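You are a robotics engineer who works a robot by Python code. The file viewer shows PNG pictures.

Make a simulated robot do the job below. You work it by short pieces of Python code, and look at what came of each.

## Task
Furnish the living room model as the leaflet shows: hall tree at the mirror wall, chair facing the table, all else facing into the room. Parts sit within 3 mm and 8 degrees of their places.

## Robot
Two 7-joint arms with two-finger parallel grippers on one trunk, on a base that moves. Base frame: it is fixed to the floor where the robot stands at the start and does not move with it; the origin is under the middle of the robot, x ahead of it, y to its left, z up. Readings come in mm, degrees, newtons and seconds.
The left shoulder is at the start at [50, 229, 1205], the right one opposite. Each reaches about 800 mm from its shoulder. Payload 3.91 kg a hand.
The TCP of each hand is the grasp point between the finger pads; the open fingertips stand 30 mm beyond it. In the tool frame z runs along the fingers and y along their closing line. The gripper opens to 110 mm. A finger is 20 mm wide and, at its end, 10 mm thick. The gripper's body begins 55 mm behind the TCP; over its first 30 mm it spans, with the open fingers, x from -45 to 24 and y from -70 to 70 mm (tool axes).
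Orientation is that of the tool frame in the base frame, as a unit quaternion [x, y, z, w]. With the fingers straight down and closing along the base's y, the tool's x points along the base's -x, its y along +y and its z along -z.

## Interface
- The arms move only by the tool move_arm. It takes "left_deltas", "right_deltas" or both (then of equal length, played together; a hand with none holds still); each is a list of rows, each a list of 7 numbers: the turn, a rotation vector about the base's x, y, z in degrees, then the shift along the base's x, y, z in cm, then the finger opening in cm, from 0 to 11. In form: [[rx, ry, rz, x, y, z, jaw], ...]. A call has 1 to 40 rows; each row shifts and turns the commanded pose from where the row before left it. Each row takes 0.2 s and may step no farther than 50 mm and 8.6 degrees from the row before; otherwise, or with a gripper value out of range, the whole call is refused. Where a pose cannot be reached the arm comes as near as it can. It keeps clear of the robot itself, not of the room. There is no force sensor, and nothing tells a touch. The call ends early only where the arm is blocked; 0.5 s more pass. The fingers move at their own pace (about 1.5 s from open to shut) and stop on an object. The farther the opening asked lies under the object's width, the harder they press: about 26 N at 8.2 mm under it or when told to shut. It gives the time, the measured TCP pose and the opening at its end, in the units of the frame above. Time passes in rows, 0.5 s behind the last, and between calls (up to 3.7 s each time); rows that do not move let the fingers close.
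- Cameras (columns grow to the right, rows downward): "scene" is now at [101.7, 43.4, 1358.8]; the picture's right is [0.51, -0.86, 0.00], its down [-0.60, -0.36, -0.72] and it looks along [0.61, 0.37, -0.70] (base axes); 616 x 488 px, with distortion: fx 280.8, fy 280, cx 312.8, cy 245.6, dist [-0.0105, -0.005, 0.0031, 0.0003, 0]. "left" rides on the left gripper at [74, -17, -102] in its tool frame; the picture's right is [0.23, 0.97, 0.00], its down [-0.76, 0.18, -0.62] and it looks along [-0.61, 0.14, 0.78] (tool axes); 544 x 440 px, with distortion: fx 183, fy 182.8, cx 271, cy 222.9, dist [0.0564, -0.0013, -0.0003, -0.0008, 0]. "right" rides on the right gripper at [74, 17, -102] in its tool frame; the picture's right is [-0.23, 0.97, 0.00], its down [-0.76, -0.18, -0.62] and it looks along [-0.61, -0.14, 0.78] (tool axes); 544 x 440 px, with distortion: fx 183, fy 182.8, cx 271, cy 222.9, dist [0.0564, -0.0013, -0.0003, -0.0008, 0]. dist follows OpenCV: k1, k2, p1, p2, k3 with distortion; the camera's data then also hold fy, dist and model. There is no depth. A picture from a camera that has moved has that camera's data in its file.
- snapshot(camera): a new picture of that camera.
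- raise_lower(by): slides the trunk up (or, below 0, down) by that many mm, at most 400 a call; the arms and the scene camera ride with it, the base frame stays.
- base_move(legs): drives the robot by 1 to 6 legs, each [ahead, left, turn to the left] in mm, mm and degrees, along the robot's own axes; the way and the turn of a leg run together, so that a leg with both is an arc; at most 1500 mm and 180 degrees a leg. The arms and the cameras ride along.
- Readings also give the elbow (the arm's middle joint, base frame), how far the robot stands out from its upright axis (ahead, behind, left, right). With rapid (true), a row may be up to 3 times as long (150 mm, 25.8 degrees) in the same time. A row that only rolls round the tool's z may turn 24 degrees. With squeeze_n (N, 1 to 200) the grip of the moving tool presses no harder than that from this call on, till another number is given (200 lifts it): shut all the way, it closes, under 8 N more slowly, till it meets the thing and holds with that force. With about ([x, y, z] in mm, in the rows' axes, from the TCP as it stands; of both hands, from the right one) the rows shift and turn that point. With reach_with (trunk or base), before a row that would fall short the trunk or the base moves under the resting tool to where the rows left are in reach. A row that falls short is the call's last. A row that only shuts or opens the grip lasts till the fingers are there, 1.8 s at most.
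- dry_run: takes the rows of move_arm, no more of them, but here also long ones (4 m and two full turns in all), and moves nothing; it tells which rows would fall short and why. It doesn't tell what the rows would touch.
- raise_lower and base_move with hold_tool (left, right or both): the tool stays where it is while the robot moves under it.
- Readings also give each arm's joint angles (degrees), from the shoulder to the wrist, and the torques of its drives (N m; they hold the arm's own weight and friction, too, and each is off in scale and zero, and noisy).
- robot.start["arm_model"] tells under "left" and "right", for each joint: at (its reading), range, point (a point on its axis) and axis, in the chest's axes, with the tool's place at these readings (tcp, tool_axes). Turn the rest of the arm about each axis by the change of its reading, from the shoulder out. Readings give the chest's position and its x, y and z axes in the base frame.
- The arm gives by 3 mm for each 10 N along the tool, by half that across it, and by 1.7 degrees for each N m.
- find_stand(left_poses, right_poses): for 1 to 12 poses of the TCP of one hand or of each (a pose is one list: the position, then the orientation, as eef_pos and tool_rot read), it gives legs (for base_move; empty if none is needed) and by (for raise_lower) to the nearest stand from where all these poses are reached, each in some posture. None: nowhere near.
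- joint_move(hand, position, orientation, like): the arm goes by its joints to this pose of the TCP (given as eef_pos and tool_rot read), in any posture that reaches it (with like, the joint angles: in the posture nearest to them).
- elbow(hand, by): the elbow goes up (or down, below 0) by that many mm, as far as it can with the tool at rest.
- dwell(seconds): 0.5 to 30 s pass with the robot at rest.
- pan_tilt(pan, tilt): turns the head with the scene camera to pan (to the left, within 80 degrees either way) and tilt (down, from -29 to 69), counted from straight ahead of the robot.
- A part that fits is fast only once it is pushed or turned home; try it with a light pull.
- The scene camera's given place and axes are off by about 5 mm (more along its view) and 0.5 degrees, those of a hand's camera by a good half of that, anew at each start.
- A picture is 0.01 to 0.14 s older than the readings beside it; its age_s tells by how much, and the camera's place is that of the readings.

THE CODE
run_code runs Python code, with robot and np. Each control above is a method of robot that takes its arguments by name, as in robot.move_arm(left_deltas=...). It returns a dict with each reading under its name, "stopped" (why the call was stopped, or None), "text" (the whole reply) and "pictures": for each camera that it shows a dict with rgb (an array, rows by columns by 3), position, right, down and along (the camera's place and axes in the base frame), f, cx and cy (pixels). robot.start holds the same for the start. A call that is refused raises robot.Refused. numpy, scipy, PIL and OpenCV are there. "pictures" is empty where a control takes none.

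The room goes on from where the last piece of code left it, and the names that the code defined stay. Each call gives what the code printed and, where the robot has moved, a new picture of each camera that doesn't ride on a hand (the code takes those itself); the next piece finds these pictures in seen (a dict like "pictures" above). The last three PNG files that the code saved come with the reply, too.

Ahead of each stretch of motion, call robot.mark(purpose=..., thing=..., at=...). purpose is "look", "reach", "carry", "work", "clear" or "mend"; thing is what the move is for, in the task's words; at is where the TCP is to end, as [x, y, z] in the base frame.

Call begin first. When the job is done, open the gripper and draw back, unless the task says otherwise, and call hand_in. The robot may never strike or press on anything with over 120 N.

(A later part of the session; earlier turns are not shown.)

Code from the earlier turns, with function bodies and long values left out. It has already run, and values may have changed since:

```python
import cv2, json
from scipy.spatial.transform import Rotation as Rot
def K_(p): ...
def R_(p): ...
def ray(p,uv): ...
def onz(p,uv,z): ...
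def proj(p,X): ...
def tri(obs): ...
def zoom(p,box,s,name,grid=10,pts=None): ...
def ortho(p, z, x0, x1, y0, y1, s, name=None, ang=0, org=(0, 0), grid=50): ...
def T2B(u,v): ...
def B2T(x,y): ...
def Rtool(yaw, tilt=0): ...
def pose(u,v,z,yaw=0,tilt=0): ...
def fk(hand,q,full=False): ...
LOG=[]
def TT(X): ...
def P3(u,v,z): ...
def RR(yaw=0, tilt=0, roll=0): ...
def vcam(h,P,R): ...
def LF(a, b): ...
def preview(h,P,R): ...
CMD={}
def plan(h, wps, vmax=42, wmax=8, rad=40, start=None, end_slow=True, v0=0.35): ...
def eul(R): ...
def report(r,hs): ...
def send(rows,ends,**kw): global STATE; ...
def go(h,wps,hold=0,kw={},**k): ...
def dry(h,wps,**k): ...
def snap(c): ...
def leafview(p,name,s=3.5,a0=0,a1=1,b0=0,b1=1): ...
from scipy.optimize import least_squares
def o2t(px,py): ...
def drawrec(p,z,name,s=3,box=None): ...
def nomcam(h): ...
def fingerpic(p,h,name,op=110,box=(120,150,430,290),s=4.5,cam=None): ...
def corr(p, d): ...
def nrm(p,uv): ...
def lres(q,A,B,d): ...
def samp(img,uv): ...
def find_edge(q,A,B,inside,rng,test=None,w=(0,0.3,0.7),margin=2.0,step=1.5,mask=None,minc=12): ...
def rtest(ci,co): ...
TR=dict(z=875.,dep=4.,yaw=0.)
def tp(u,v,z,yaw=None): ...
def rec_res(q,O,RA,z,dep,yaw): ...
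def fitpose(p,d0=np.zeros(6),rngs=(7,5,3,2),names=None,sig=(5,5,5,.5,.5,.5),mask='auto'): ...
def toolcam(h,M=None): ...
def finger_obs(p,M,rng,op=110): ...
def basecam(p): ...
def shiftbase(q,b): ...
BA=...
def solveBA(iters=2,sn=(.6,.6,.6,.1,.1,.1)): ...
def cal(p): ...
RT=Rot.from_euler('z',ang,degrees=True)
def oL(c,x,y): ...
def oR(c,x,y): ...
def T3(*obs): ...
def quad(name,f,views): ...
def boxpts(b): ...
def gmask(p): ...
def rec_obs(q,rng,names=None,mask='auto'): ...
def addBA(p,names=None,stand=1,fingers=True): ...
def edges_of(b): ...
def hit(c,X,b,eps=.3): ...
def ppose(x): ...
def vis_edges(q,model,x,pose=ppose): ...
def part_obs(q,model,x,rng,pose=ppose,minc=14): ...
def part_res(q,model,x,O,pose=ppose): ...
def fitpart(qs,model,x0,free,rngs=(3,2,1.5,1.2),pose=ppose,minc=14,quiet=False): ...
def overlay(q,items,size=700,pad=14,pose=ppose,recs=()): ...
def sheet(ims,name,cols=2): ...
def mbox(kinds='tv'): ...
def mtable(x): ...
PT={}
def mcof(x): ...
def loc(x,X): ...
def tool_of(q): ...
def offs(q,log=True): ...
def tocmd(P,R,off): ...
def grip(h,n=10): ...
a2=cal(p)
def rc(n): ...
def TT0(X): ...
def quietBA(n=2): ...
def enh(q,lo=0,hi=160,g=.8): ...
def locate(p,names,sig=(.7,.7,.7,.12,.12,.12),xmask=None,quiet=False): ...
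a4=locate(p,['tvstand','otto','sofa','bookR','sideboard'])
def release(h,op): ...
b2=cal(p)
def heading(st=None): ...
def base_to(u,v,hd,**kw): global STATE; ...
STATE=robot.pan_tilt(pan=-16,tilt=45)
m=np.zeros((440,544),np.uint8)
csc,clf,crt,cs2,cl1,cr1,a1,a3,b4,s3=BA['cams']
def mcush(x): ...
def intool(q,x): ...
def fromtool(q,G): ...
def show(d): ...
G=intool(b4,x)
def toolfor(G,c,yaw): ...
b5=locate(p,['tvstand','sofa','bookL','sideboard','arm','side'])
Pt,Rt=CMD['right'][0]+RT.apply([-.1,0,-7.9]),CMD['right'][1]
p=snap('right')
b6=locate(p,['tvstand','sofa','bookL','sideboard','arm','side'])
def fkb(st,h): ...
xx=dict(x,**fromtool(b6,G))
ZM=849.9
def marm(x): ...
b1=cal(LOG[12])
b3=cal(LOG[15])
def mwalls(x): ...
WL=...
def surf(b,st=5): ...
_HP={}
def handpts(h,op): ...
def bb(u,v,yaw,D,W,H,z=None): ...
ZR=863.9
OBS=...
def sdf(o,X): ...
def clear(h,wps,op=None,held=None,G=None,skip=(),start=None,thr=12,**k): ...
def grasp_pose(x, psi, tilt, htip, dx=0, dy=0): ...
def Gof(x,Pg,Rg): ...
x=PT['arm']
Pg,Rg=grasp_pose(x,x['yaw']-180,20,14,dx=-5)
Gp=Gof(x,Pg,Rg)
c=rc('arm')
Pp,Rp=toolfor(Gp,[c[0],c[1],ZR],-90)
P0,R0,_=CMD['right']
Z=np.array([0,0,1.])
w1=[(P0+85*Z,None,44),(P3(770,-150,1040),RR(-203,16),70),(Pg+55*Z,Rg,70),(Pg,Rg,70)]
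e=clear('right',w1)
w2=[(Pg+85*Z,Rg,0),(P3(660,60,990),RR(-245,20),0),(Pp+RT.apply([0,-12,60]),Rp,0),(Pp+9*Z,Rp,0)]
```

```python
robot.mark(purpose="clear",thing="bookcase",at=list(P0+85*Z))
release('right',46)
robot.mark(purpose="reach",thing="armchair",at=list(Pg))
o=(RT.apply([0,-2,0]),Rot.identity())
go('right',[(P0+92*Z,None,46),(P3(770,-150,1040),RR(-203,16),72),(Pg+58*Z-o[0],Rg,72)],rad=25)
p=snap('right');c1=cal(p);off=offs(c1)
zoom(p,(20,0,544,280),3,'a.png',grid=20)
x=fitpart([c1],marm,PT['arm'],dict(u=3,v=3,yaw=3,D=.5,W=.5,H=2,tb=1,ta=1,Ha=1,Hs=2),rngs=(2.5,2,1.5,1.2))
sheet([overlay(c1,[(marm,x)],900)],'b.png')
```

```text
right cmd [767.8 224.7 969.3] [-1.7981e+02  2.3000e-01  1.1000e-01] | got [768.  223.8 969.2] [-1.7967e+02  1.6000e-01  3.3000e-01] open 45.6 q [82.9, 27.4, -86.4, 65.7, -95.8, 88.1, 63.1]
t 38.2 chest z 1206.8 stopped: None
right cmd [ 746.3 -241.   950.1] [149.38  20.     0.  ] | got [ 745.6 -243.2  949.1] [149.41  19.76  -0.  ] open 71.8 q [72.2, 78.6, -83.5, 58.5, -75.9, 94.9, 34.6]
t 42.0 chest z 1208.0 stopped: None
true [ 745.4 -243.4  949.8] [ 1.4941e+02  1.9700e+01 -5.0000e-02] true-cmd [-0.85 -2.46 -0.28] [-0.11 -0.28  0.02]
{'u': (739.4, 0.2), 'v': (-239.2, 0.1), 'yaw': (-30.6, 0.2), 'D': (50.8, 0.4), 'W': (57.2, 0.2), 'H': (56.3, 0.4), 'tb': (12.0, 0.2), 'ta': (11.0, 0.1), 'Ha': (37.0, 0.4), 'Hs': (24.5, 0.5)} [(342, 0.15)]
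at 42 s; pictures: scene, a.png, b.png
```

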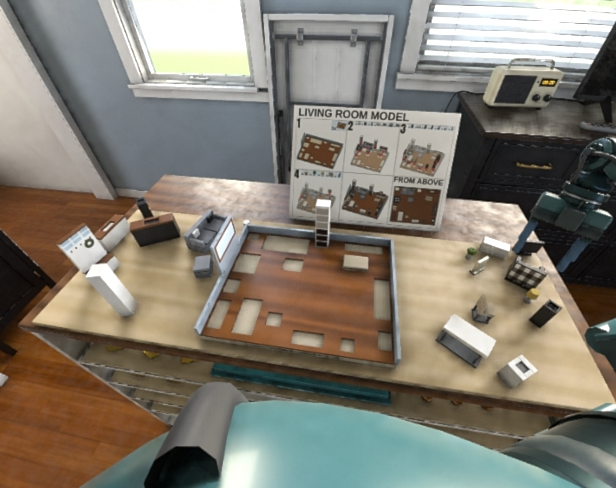

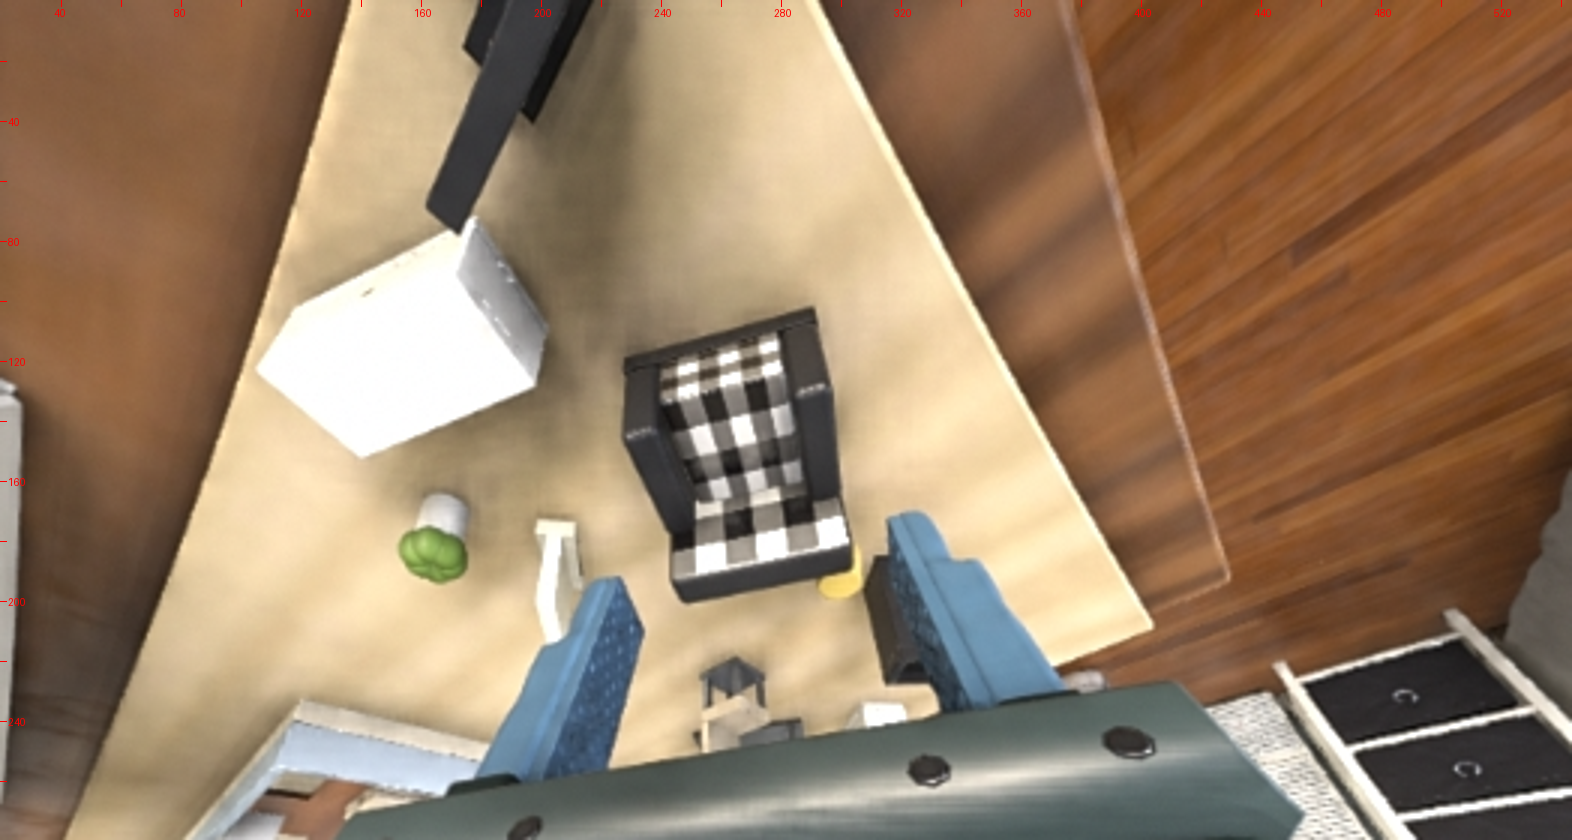

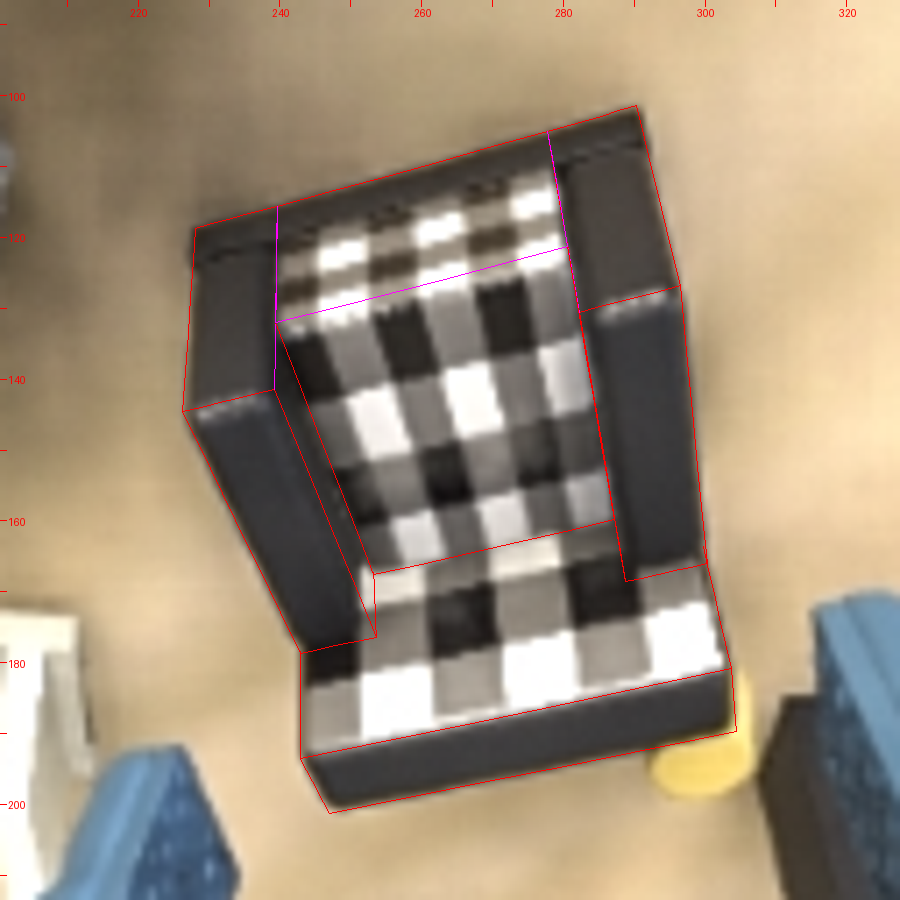

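```python
PT['arm']=x
Pg,Rg=grasp_pose(x,x['yaw']-180,20,14,dx=-4);Gp=Gof(x,Pg,Rg)
Pc,Rc=tocmd(Pg,Rg,off)
robot.mark(purpose="reach",thing="armchair",at=list(Pg))
go('right',[(Pc+42*Z,Rc,70),(Pc,Rc,70)],vmax=25,rad=8)
grip('right',14)
p=snap('right');c2=cal(p);offs(c2,False)
x2=fitpart([c2],marm,x,dict(u=2,v=2,yaw=2,z=1,D=.5,W=.5,H=1,tb=1,Ha=1,Hs=1))
sheet([overlay(c2,[(marm,x2)],900)],'a.png')
G=intool(c2,x2);print(G[0].round(2),Gp[0].round(2),TT(fkb(STATE,'right')[0]))
```

```text
right cmd [ 745.6 -240.   892.4] [1.4938e+02 2.0300e+01 5.0000e-02] | got [ 744.4 -241.6  891.4] [149.12  20.06   0.33] open 69.9 q [65.1, 74.3, -85.1, 53.1, -72.9, 88.0, 31.2]
t 43.3 chest z 1208.0 stopped: None
right cmd [ 745.6 -240.   892.4] [1.4938e+02 2.0300e+01 5.0000e-02] | got [ 744.4 -241.7  891.6] [149.26  20.08   0.19] open 57.9 q [65.1, 74.4, -85.1, 53.2, -73.0, 88.0, 31.2]
t 44.3 chest z 1208.0 stopped: None
true [ 744.3 -241.3  891.7] [149.29  20.09   0.23] true-cmd [-1.3  -1.34 -0.63] [-0.25 -0.1  -0.03]
{'u': (739.1, 0.4), 'v': (-238.0, 0.3), 'yaw': (-30.4, 0.2), 'z': (850.1, 0.6), 'D': (50.7, 0.5), 'W': (57.0, 0.3), 'H': (56.3, 1.0), 'tb': (12.1, 0.6), 'Ha': (36.7, 0.3), 'Hs': (25.6, 0.4)} [(230, 0.18)]
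[ 8.54 -0.34 41.19] [ 8.55  0.   41.79] [ 745.7 -242.5  891.2]
at 44 s; pictures: scene, a.png
```

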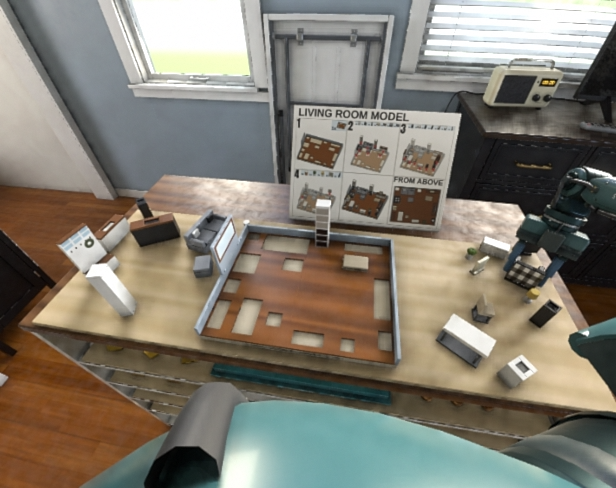

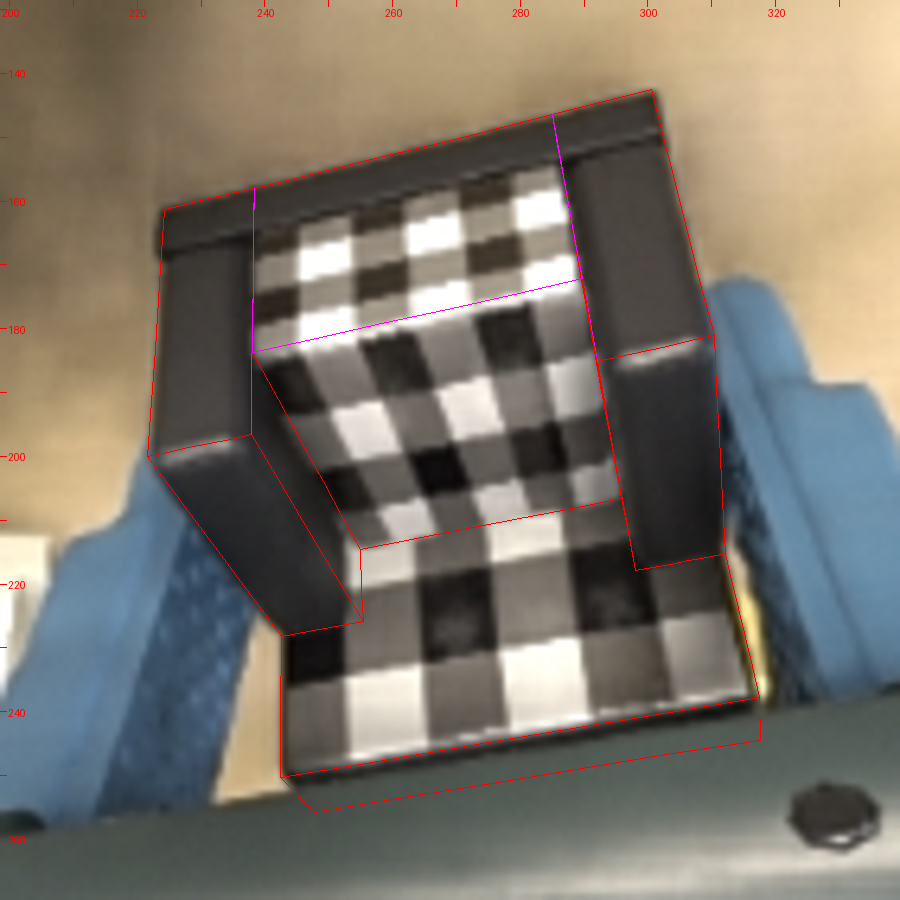

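```python
G=((G[0]+Gp[0])/2,G[1]);PT['arm']=x2
c=rc('arm');o=(RT.apply([0,-2,0]),Rot.identity())
Pp,Rp=tocmd(*toolfor(G,[c[0],c[1]-1.5,TR['z']+6],-90+TR['yaw']),o)
robot.mark(purpose="carry",thing="armchair",at=list(Pp-10*Z))
P0=CMD['right'][0]
w=[(P0+95*Z,None,0),(P3(660,60,995),RR(-245,20),0),(Pp+RT.apply([0,-22,45]),Rp,0),(Pp,Rp,0)]
clear('right',w,op=58,held='arm',G=G,rad=30)
go('right',w,rad=30)
p=snap('right')
zoom(p,(20,0,544,280),3,'a.png',grid=20)
```

```text
21 rows; near: {('held', 'mat'): (5.1, 1), ('held', 'wallL'): (3.1, 21), ('held', 'mirror'): (2.6, 21), ('held', 'floor'): (6.0, 21)}
right cmd [678.4 381.8 915.7] [89.84 20.09  0.23] | got [677.5 378.5 914.1] [89.84 20.01  0.4 ] open 57.9 q [76.6, 15.6, -89.4, 69.1, -96.6, 63.0, 168.0]
t 48.9 chest z 1207.1 stopped: None
at 49 s; pictures: scene, a.png
```

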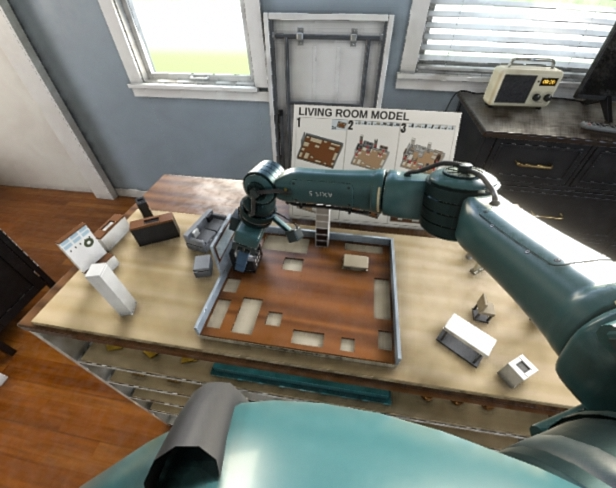

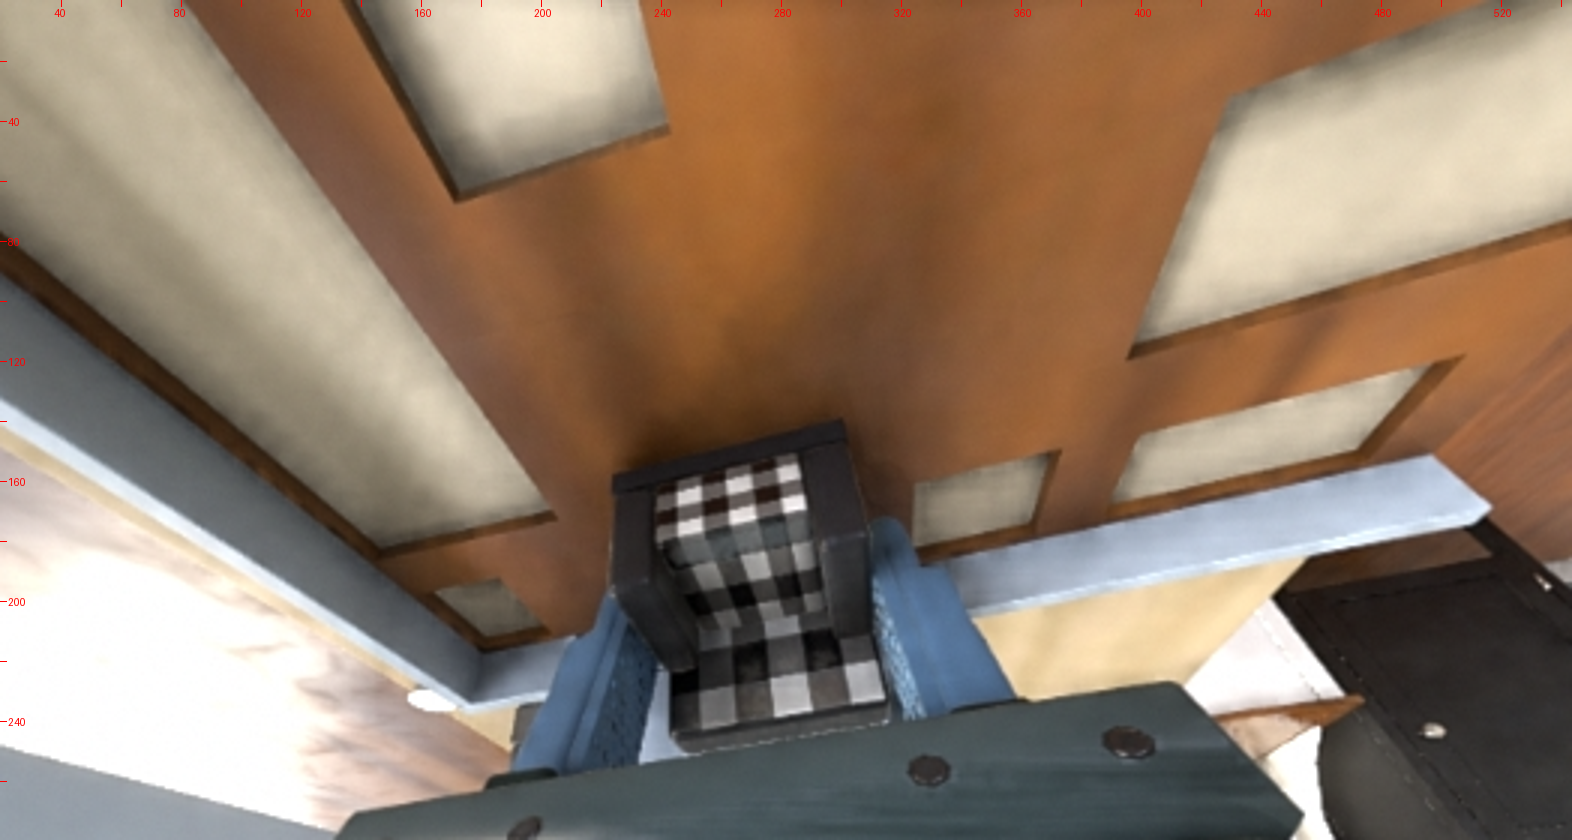

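```python
addBA(p,['otto','sofa','bookL','table','hall','side'],fingers=False)
L=quietBA();print('\n'.join(L[-16:]))
c3=BA['cams'][-1];off=offs(c3)
x0=dict(PT['arm'],**fromtool(c3,G));show(x0)
def rot_about(x,piv,deg):
    P,R=ppose(x);Q=Rot.from_euler('y',deg,degrees=True);P2=P+R.apply(np.array(piv)-Q.apply(piv));c=TT0(P2);return dict(x,u=c[0],v=c[1],z=c[2],ry=x['ry']+deg)
x3=fitpart([c3],marm,rot_about(x0,[-2,0,20],8),dict(u=2,v=3,yaw=1,z=3,ry=5),rngs=(4,3,2,1.5))
sheet([overlay(c3,[(marm,x0)],800,recs=['arm']),overlay(c3,[(marm,x3)],800,recs=['arm'])],'a.png')
s=snap('scene');zoom(s,(205,215,285,290),12,'b.png');print(rc('arm'))
```

```text
pre [-0.24 -2.33 -2.19 -0.05 -0.04  0.21] 314 0.27
left [1.06 0.09 5.47 0.1  0.18 0.02]
right [-0.42  1.36 -1.18 -0.32  0.03 -0.07]
scene [ 4.42 -1.73  1.51 -0.37  0.02  0.32]
b [ 0.35  0.68 -0.02] {'z': np.float64(868.0777550762266), 'dep': np.float64(4.475759667440394), 'yaw': np.float64(0.13085661245031552)}
right 24 [-0.13 -1.36 -1.25  0.07 -0.04  0.07] 314 0.1
bookL [755.3 780.7 383.6 414.4] c 768.0 399.0 size 25.4 30.8
sofa [726.3 781.2 254.9 367.7] c 753.7 311.3 size 54.9 112.8
bookR [755.2 780.5 206.7 238.2] c 767.9 222.5 size 25.3 31.4
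sideboard [752.8 780.6  75.1 166.3] c 766.7 120.7 size 27.8 91.2
coffee [691.3 730.4 110.1 167.3] c 710.8 138.7 size 39.0 57.2
otto [670.4 707.5 258.2 303.3] c 689.0 280.7 size 37.2 45.2
arm [649.8 708.2 361.6 414.8] c 679.0 388.2 size 58.5 53.1
side [592.9 629.9 384.4 414.7] c 611.4 399.6 size 37.0 30.2
hall [509.2 573.8 386.3 415.1] c 541.5 400.7 size 64.6 28.7
table [506.2 584.7 322.2 363.2] c 545.4 342.7 size 78.4 41.0
chair [531.  559.5 274.2 303.2] c 545.2 288.7 size 28.5 29.0
bench [502.  528.6 188.1 246.2] c 515.3 217.2 size 26.6 58.1
pstand [501.9 526.3 131.5 155.3] c 514.1 143.4 size 24.4 23.8
endt [515.1 551.8  61.9  86.7] c 533.5 74.3 size 36.7 24.9
tvstand [576.7 677.5  62.   95.3] c 627.1 78.7 size 100.9 33.3

true [676.5 377.3 914.6] [89.78 19.99  0.4 ] true-cmd [-1.82 -4.58 -1.12] [-0.1   0.16  0.  ]
{'u': 676.44, 'v': 383.41, 'z': 872.69, 'yaw': -89.84, 'D': 50.7, 'W': 57.02, 'H': 56.33, 'tb': 12.1, 'ta': 11.02, 'Ha': 36.69, 'Hs': 25.58, 'ry': -0.1, 'rx': -0.16}
{'u': (677.1, 0.1), 'v': (390.6, 0.4), 'yaw': (-90.0, 0.3), 'z': (870.9, 0.3), 'ry': (8.4, 0.4)} [(166, 0.34)]
[678.67330102 388.28124639 863.60199541]
at 49 s; pictures: a.png, b.png
```

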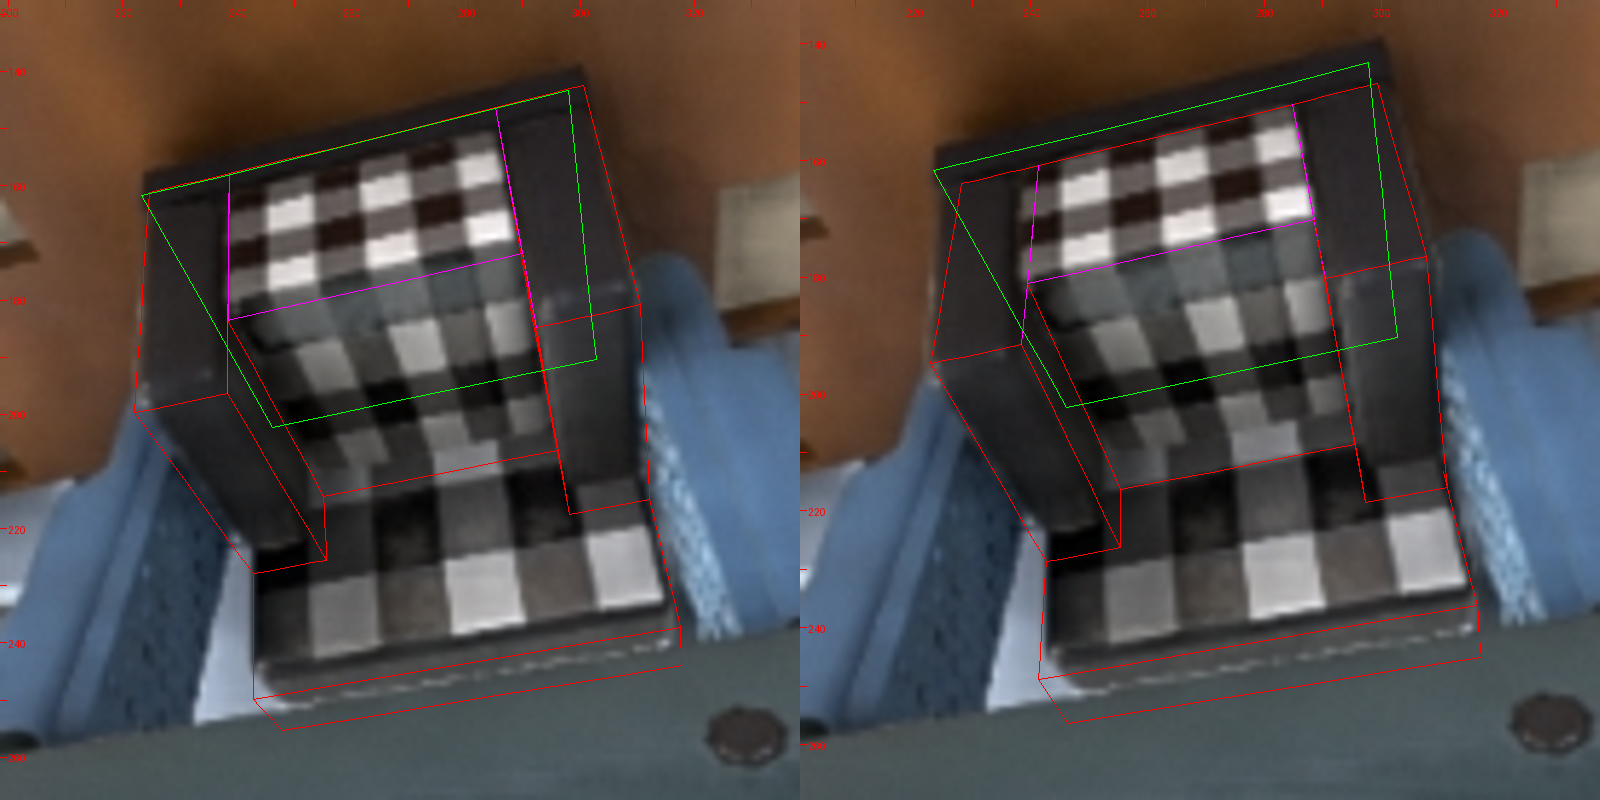

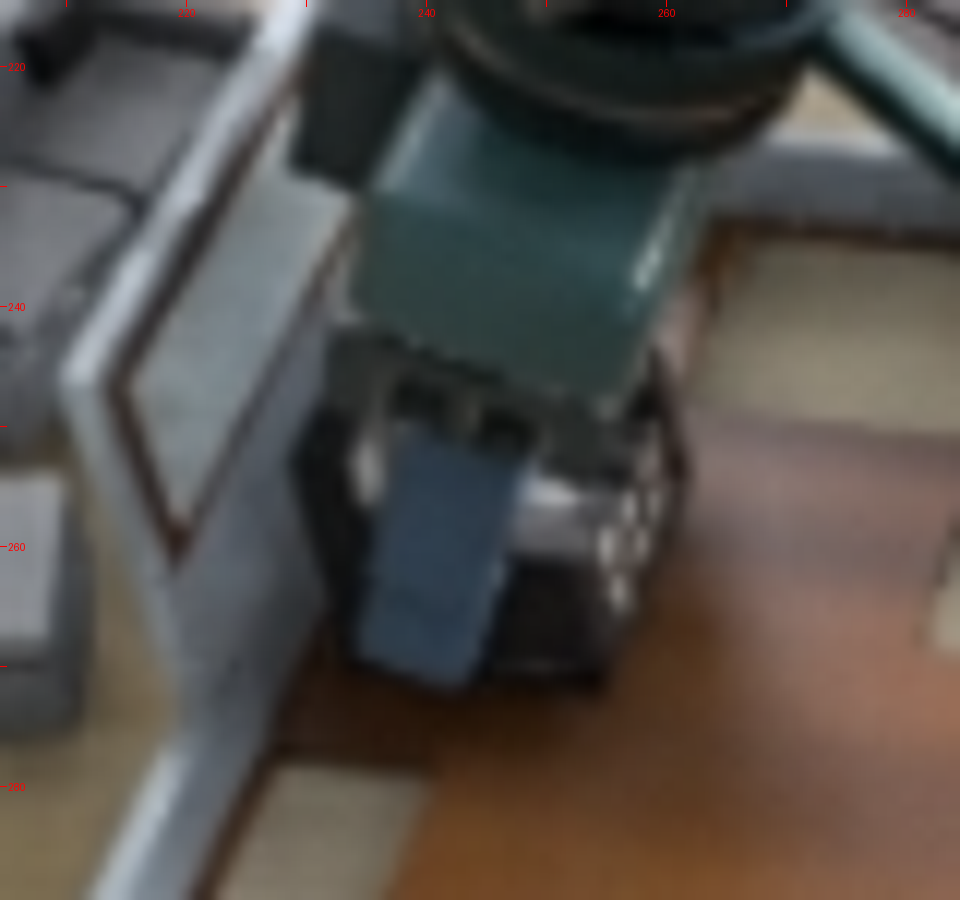

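```python
def raybox(q,model,x,uv):
    P,R=ppose(x);c=R.inv().apply(q['position']-P);d=R.inv().apply(ray(q,uv));T=np.full(len(d),np.inf)
    for b,_ in model(x):
        with np.errstate(all='ignore'): t1=(np.array(b[0::2])-c)/d;t2=(np.array(b[1::2])-c)/d
        a=np.minimum(t1,t2).max(1);e=np.maximum(t1,t2).min(1);T=np.where((a<e)&(a<T),a,T)
    return c+d*T[:,None]
def gray(q,s=3): return cv2.resize(np.log(q['rgb'].astype(np.float32).mean(2)+20),None,fx=s,fy=s,interpolation=cv2.INTER_CUBIC)
def match(qa,qb,uvs,rng=9,w=5,guess=None):
    A,B=gray(qa),gray(qb);out=[]
    for k,(u,v) in enumerate(uvs):
        U,V=int(round(u*3+1)),int(round(v*3+1));g=(0,0) if guess is None else np.round(np.array(guess[k])*3).astype(int)
        T=A[V-3*w:V+3*w+1,U-3*w:U+3*w+1];r=3*(w+rng);S_=B[V+g[1]-r:V+g[1]+r+1,U+g[0]-r:U+g[0]+r+1]
        M=cv2.matchTemplate(S_,T,cv2.TM_CCOEFF_NORMED);j,i=np.unravel_index(M.argmax(),M.shape)
        out.append(((i-3*rng+g[0])/3,(j-3*rng+g[1])/3,M.max()))
    return np.array(out)
uvs=np.array([(246,172),(254,170.5),(262.5,168.5),(271,166.5),(280,164.5),(246,178),(263,174.5),(280,171),(252.5,235),(265,232.5),(277.5,230),(290,227.5),(303,225),(262,200),(273,198),(284,196),(226,163),(299,145),(240,162),(285,154)])
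M=match(c2,c3,uvs,rng=8);print(np.c_[uvs,M].round(2))
sheet([zoom(enh(c2,0,255,.7),(215,130,325,260),7,'/tmp/t.jpg',pts=uvs),zoom(enh(c3,0,220,.7),(215,130,325,260),7,'/tmp/t.jpg',pts=uvs+M[:,:2])],'a.png')
```

```text
[[246.   172.     0.    -4.33   0.99]
 [254.   170.5   -0.33  -4.33   0.99]
 [262.5  168.5   -0.33  -4.33   0.99]
 [271.   166.5   -0.67  -4.33   0.99]
 [280.   164.5   -0.67  -4.33   0.99]
 [246.   178.     0.    -4.33   0.98]
 [263.   174.5    0.    -4.67   0.96]
 [280.   171.    -0.67  -4.67   0.93]
 [252.5  235.     0.    -4.67   0.99]
 [265.   232.5   -0.67  -4.67   0.94]
 [277.5  230.    -0.33  -4.33   0.98]
 [290.   227.5   -1.    -4.33   0.98]
 [303.   225.    -1.    -4.67   0.98]
 [262.   200.    -0.33  -4.33   0.98]
 [273.   198.    -0.33  -4.33   0.99]
 [284.   196.    -0.67  -4.33   0.99]
 [226.   163.     0.33  -4.     0.88]
 [299.   145.    -0.33  -4.     0.94]
 [240.   162.    -4.67  -4.     0.51]
 [285.   154.    -1.    -4.33   0.95]]
at 49 s; pictures: a.png
```

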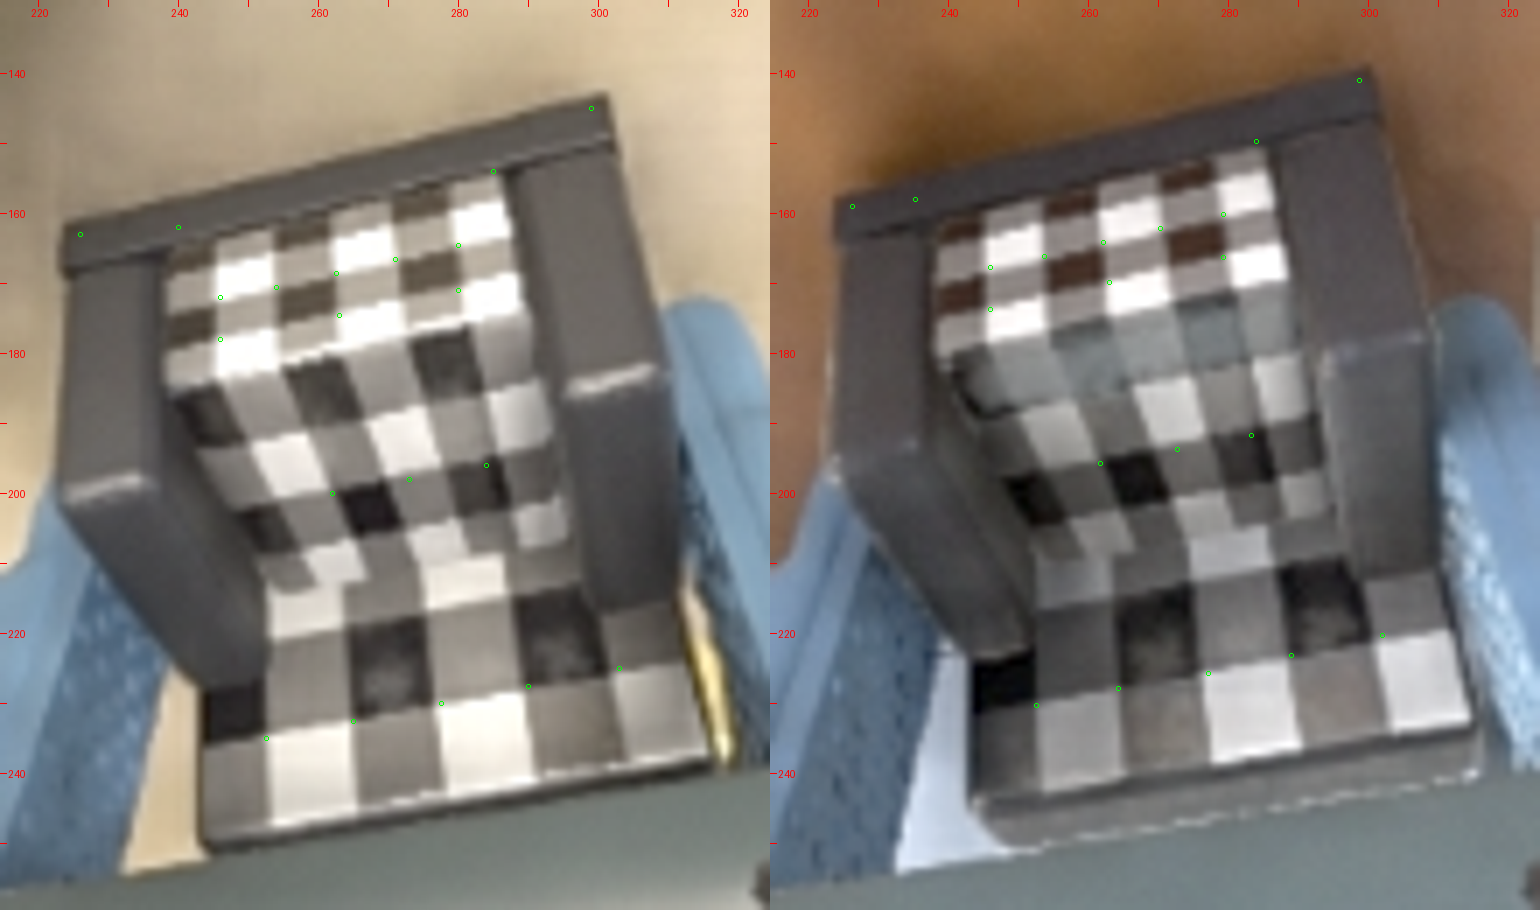

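```python
ok=M[:,2]>.85
XL=raybox(c2,marm,x2,uvs[ok])
def posefit(q,x0,XL,uv,free):
    ks=list(free);v0=np.array([x0[k] for k in ks]);sg=np.array([free[k] for k in ks])
    def f(v):
        P,R=ppose(dict(x0,**dict(zip(ks,v))));return np.r_[((proj(q,P+R.apply(XL))-uv)/.25).ravel(),(v-v0)/sg]
    s=least_squares(f,v0,loss='soft_l1');sd=np.sqrt(np.diag(np.linalg.inv(s.jac.T@s.jac)));print(dict(zip(ks,zip(s.x.round(2),sd.round(2)))),(np.abs(s.fun[:-len(ks)]).mean()*.25).round(2))
    return dict(x0,**dict(zip(ks,s.x)))
G2=intool(c2,x2);x0=dict(x2,**fromtool(c3,G2));show(fromtool(c3,G2))
x3=posefit(c3,x0,XL,(uvs+M[:,:2])[ok],dict(u=1,v=5,z=5,yaw=.5,ry=5))
p2=snap('right');print(match(c3,p2,(uvs+M[:,:2])[ok],rng=3)[:,:2].mean(0))
sheet([overlay(c3,[(marm,x3)],800,recs=['arm'])],'a.png')
print(STATE['text'])
```

```text
{'u': 676.56, 'v': 383.18, 'z': 873.1, 'yaw': -89.83, 'ry': -0.07, 'rx': -0.22}
{'u': (np.float64(676.51), np.float64(0.07)), 'v': (np.float64(383.01), np.float64(0.32)), 'z': (np.float64(868.99), np.float64(0.21)), 'yaw': (np.float64(-89.86), np.float64(0.15)), 'ry': (np.float64(-0.07), np.float64(0.38))} 0.13
[0. 0.]
clock: 48.9
left_eef_pos: [77.9, 672.8, 1138.4]
left_tool_rot: [-0.345, 0.939, 0.001, 0.0]
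left_opening: 109.8
left_joint angles: [30.7, 113.3, -17.4, 125.6, 114.9, -90.3, 26.0]
left_joint torques: [4.35, 8.6, 4.99, -2.45, 0.07, -0.01, -0.03]
left_elbow: [-207.1, 579.9, 1317.7]
right_eef_pos: [554.7, 542.8, 914.1]
right_tool_rot: [0.782, -0.599, -0.14, -0.103]
right_opening: 57.9
right_joint angles: [76.6, 15.6, -89.4, 69.1, -96.6, 63.0, 168.0]
right_joint torques: [14.7, 0.23, 5.48, 0.21, -0.09, -0.56, 0.02]
right_elbow: [574.2, 182.4, 1135.5]
right joints allow a turn about the tool's z of: [0.0, -340.0]
trunk travel left (down, up): [-427.0, 76.0]
robot x, y, heading: [121.9, 182.9, 40.3]
stands out: [615.0, 295.0, 587.0, 356.0]
chest position: [121.9, 183.3, 1207.1]
chest axes: [[0.7626, 0.6469, -0.0002], [-0.6469, 0.7626, -0.0001], [0.0001, 0.0001, 1.0]]
head pan, tilt: [-16.0, 45.1]
at 49 s; pictures: a.png
```

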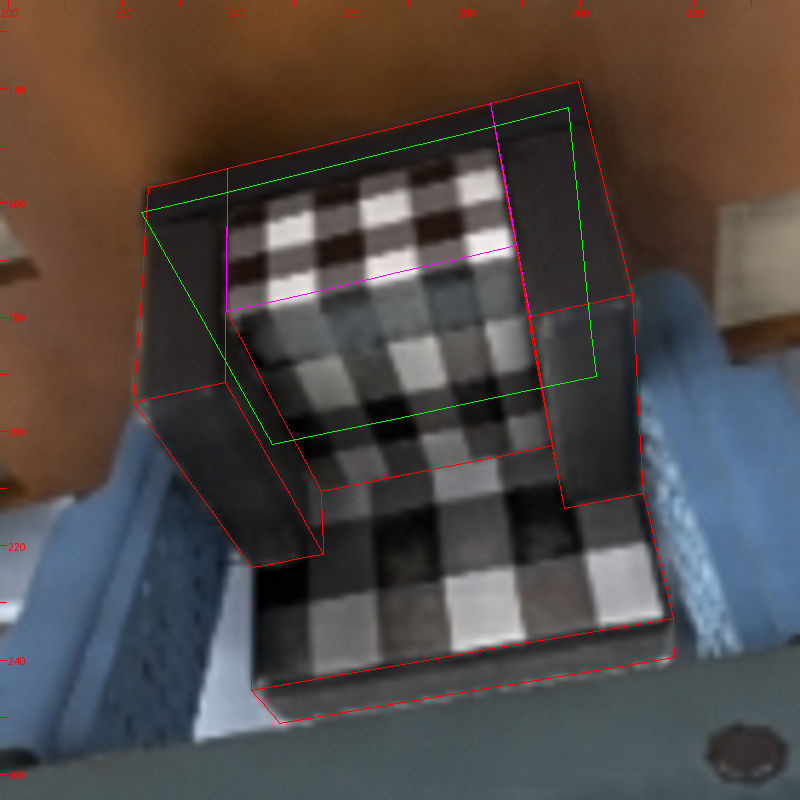

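```python
G=intool(c3,x3);c=rc('arm')
Pt=CMD['right'][0]+RT.apply([c[0]-x3['u'],c[1]-.2-x3['v'],1.2])
dry('right',[(Pt,None,0),(Pt-6.5*Z,None,0)],vmax=5)
go('right',[(Pt,None,0)],vmax=5,kw=dict(squeeze_n=25))
p=snap('right');RN=['otto','sofa','bookL','table','hall','side'];c4=locate(p,RN);off=offs(c4)
uv3=(uvs+M[:,:2])[ok];M4=match(c3,p,uv3,rng=4);print(M4.mean(0))
x4=posefit(c4,dict(x2,**fromtool(c4,G)),XL,uv3+M4[:,:2],dict(u=1,v=1,z=2,yaw=.5,ry=1));print(c)
sheet([overlay(enh(c4,0,200),[(marm,x4)],800,recs=['arm']),zoom(enh(c4,0,160),(210,130,320,200),7,'/tmp/t.jpg')],'a.png')
```

```text
5 every row is in reach
right cmd [680.5 386.9 916.9] [89.84 20.09  0.23] | got [679.7 385.6 917.5] [89.84 20.01  0.4 ] open 57.5 q [76.8, 14.4, -89.1, 67.1, -96.2, 63.3, 167.0]
t 49.7 chest z 1207.1 stopped: None
loc [-0.6  -2.42 -1.72  0.06 -0.07  0.11] 309 0.1
true [679.5 382.6 916.4] [89.75 19.97  0.4 ] true-cmd [-0.97 -4.36 -0.56] [-0.12  0.16 -0.03]
[-0.01754386  0.01754386  0.98846724]
{'u': (np.float64(679.57), np.float64(0.07)), 'v': (np.float64(388.48), np.float64(0.29)), 'z': (np.float64(870.66), np.float64(0.2)), 'yaw': (np.float64(-89.93), np.float64(0.15)), 'ry': (np.float64(0.08), np.float64(0.35))} 0.12
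[678.67330102 388.28124639 863.60199541]
at 50 s; pictures: scene, a.png
```

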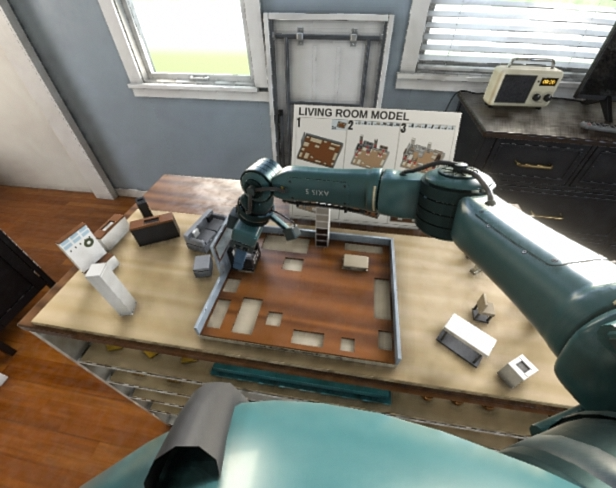

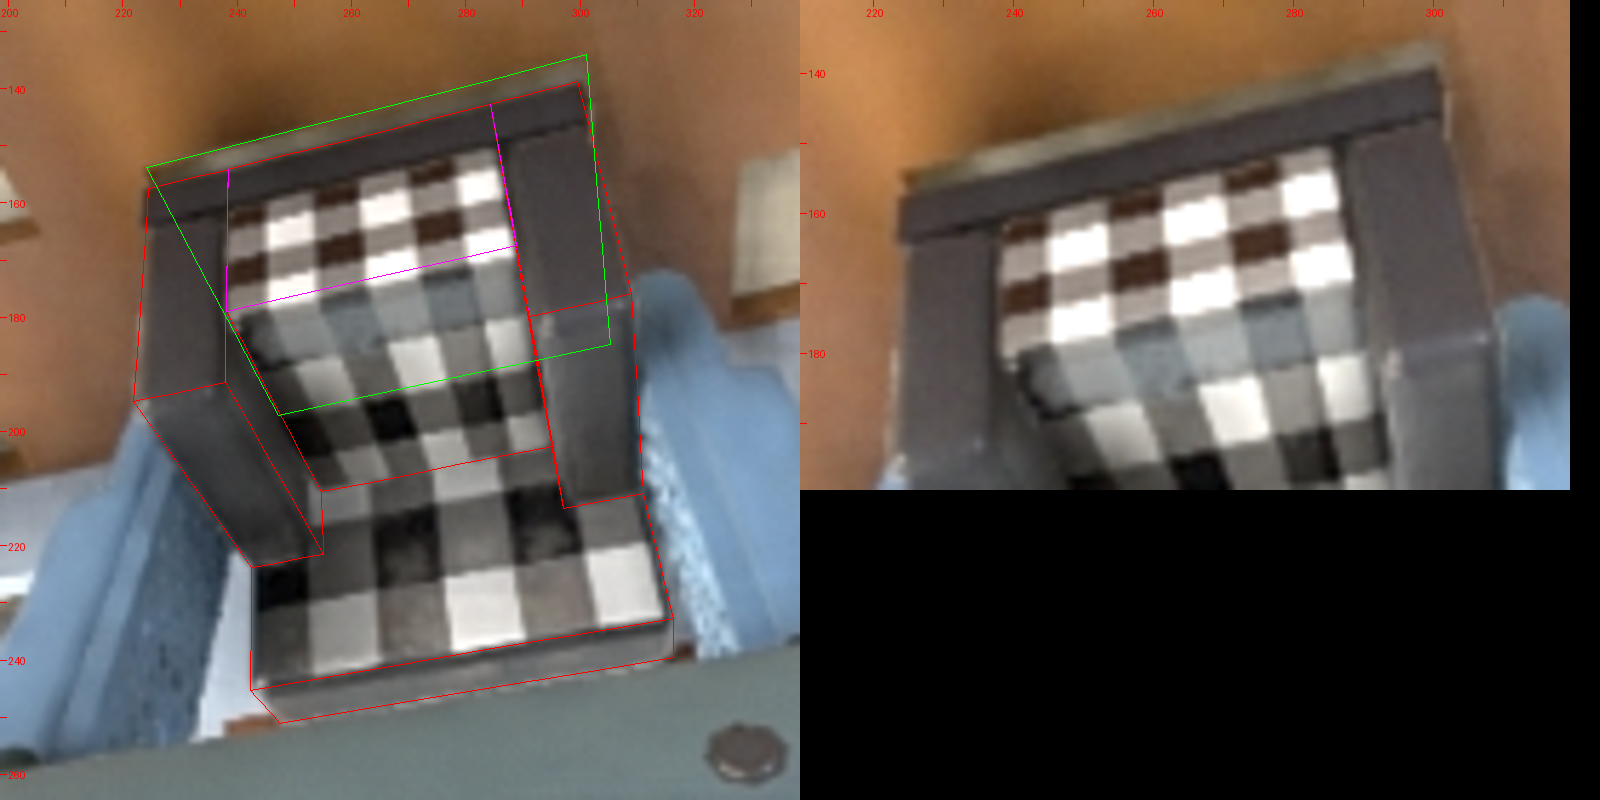

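```python
P0=CMD['right'][0];Pt=P0+RT.apply([-1.1,-.5,-7.0])
go('right',[(Pt+5.8*Z,None,0),(Pt,None,0)],vmax=3.5,rad=.5)
p=snap('right');c5=locate(p,RN);off=offs(c5)
M5=match(c3,p,uv3,rng=6);print(M5.mean(0))
x5=posefit(c5,dict(x2,**fromtool(c5,G)),XL,uv3+M5[:,:2],dict(u=1,v=1,z=2,yaw=.5,ry=1));print(c)
sheet([overlay(enh(c5,0,200),[(marm,x5)],800,recs=['arm']),zoom(enh(c5,0,160),(210,130,320,200),7,'/tmp/t.jpg')],'a.png')
```

```text
right cmd [679.4 386.4 909.9] [89.84 20.09  0.23] | got [679.5 384.4 910.4] [90.01 20.01  0.37] open 57.5 q [76.2, 14.2, -89.3, 66.6, -96.5, 62.7, 166.8]
t 51.0 chest z 1207.1 stopped: None
loc [ 0.14 -2.07 -1.63 -0.   -0.11  0.09] 298 0.11
true [679.3 382.6 909.8] [89.79 19.99  0.36] true-cmd [-0.12 -3.82 -0.09] [-0.1   0.12 -0.  ]
[0.07017544 0.24561404 0.98616832]
{'u': (np.float64(679.37), np.float64(0.07)), 'v': (np.float64(388.96), np.float64(0.37)), 'z': (np.float64(864.02), np.float64(0.22)), 'yaw': (np.float64(-89.83), np.float64(0.17)), 'ry': (np.float64(0.52), np.float64(0.43))} 0.26
[678.67330102 388.28124639 863.60199541]
at 51 s; pictures: scene, a.png
```

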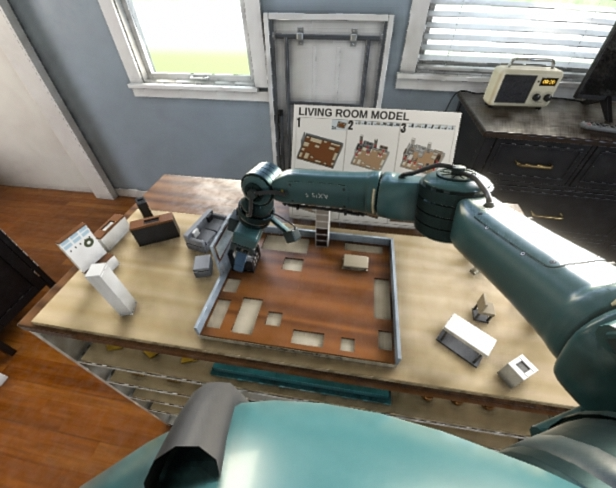

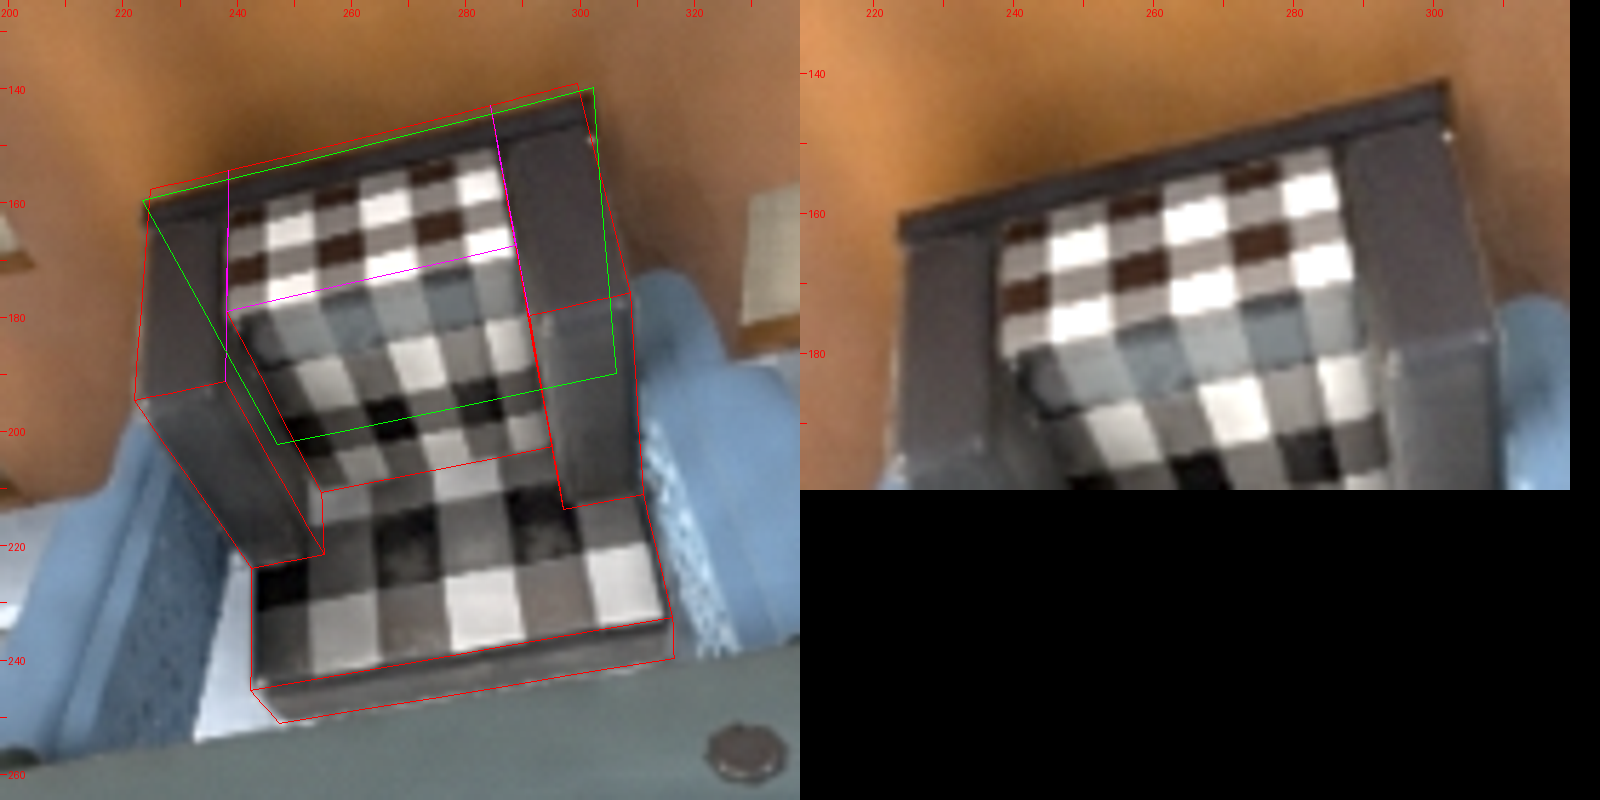

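```python
def setobs(n,yaw,rec=None):
    c=rc(rec or n);OBS[n].update(u=c[0],v=c[1],z=ZR,yaw=yaw)
setobs('arm',-90)
x=PT['side'];x.update(D=28.7,W=35.5)
P0,R0,_=CMD['right']
Pg,Rg=grasp_pose(x,x['yaw']-180,20,22,dx=-3);Gp=Gof(x,Pg,Rg)
c=rc('side');Pp,Rp=toolfor(Gp,[c[0],c[1],ZR],-90)
w1=[(P0+RT.apply([0,-14,60]),None,70),(P3(590,100,1010),RR(-215,20),52),(Pg+45*Z,Rg,52),(Pg,Rg,52)]
e=clear('right',w1)
w2=[(Pg+80*Z,Rg,0),(P3(570,200,975),RR(-235,20),0),(Pp+RT.apply([0,-22,45]),Rp,0),(Pp+9*Z,Rp,0)]
clear('right',w2,op=36,held='side',G=Gp,start=e)
clear('right',[(Pp,Rp,46),(Pp+RT.apply([0,-15,80]),Rp,46)],start=[Pp+9*Z,Rp,46],skip=['side'])
r=dry('right',w1+w2)
```

```text
21 rows; near: {('finger', 'mirror'): (11.7, 1), ('finger', 'arm'): (3.6, 3), ('body', 'mirror'): (11.1, 1), ('finger', 'side'): (7.6, 20)}
21 rows; near: {('held', 'mat'): (4.8, 1), ('finger', 'arm'): (7.1, 21), ('finger', 'mirror'): (4.9, 21), ('held', 'wallL'): (3.3, 21), ('held', 'mirror'): (2.8, 21), ('held', 'floor'): (5.1, 21), ('finger', 'wallL'): (10.9, 21)}
5 rows; near: {('finger', 'wallL'): (11.1, 1), ('finger', 'mirror'): (5.4, 1), ('finger', 'arm'): (2.1, 1)}
39 every row is in reach
at 51 s; pictures: scene
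```

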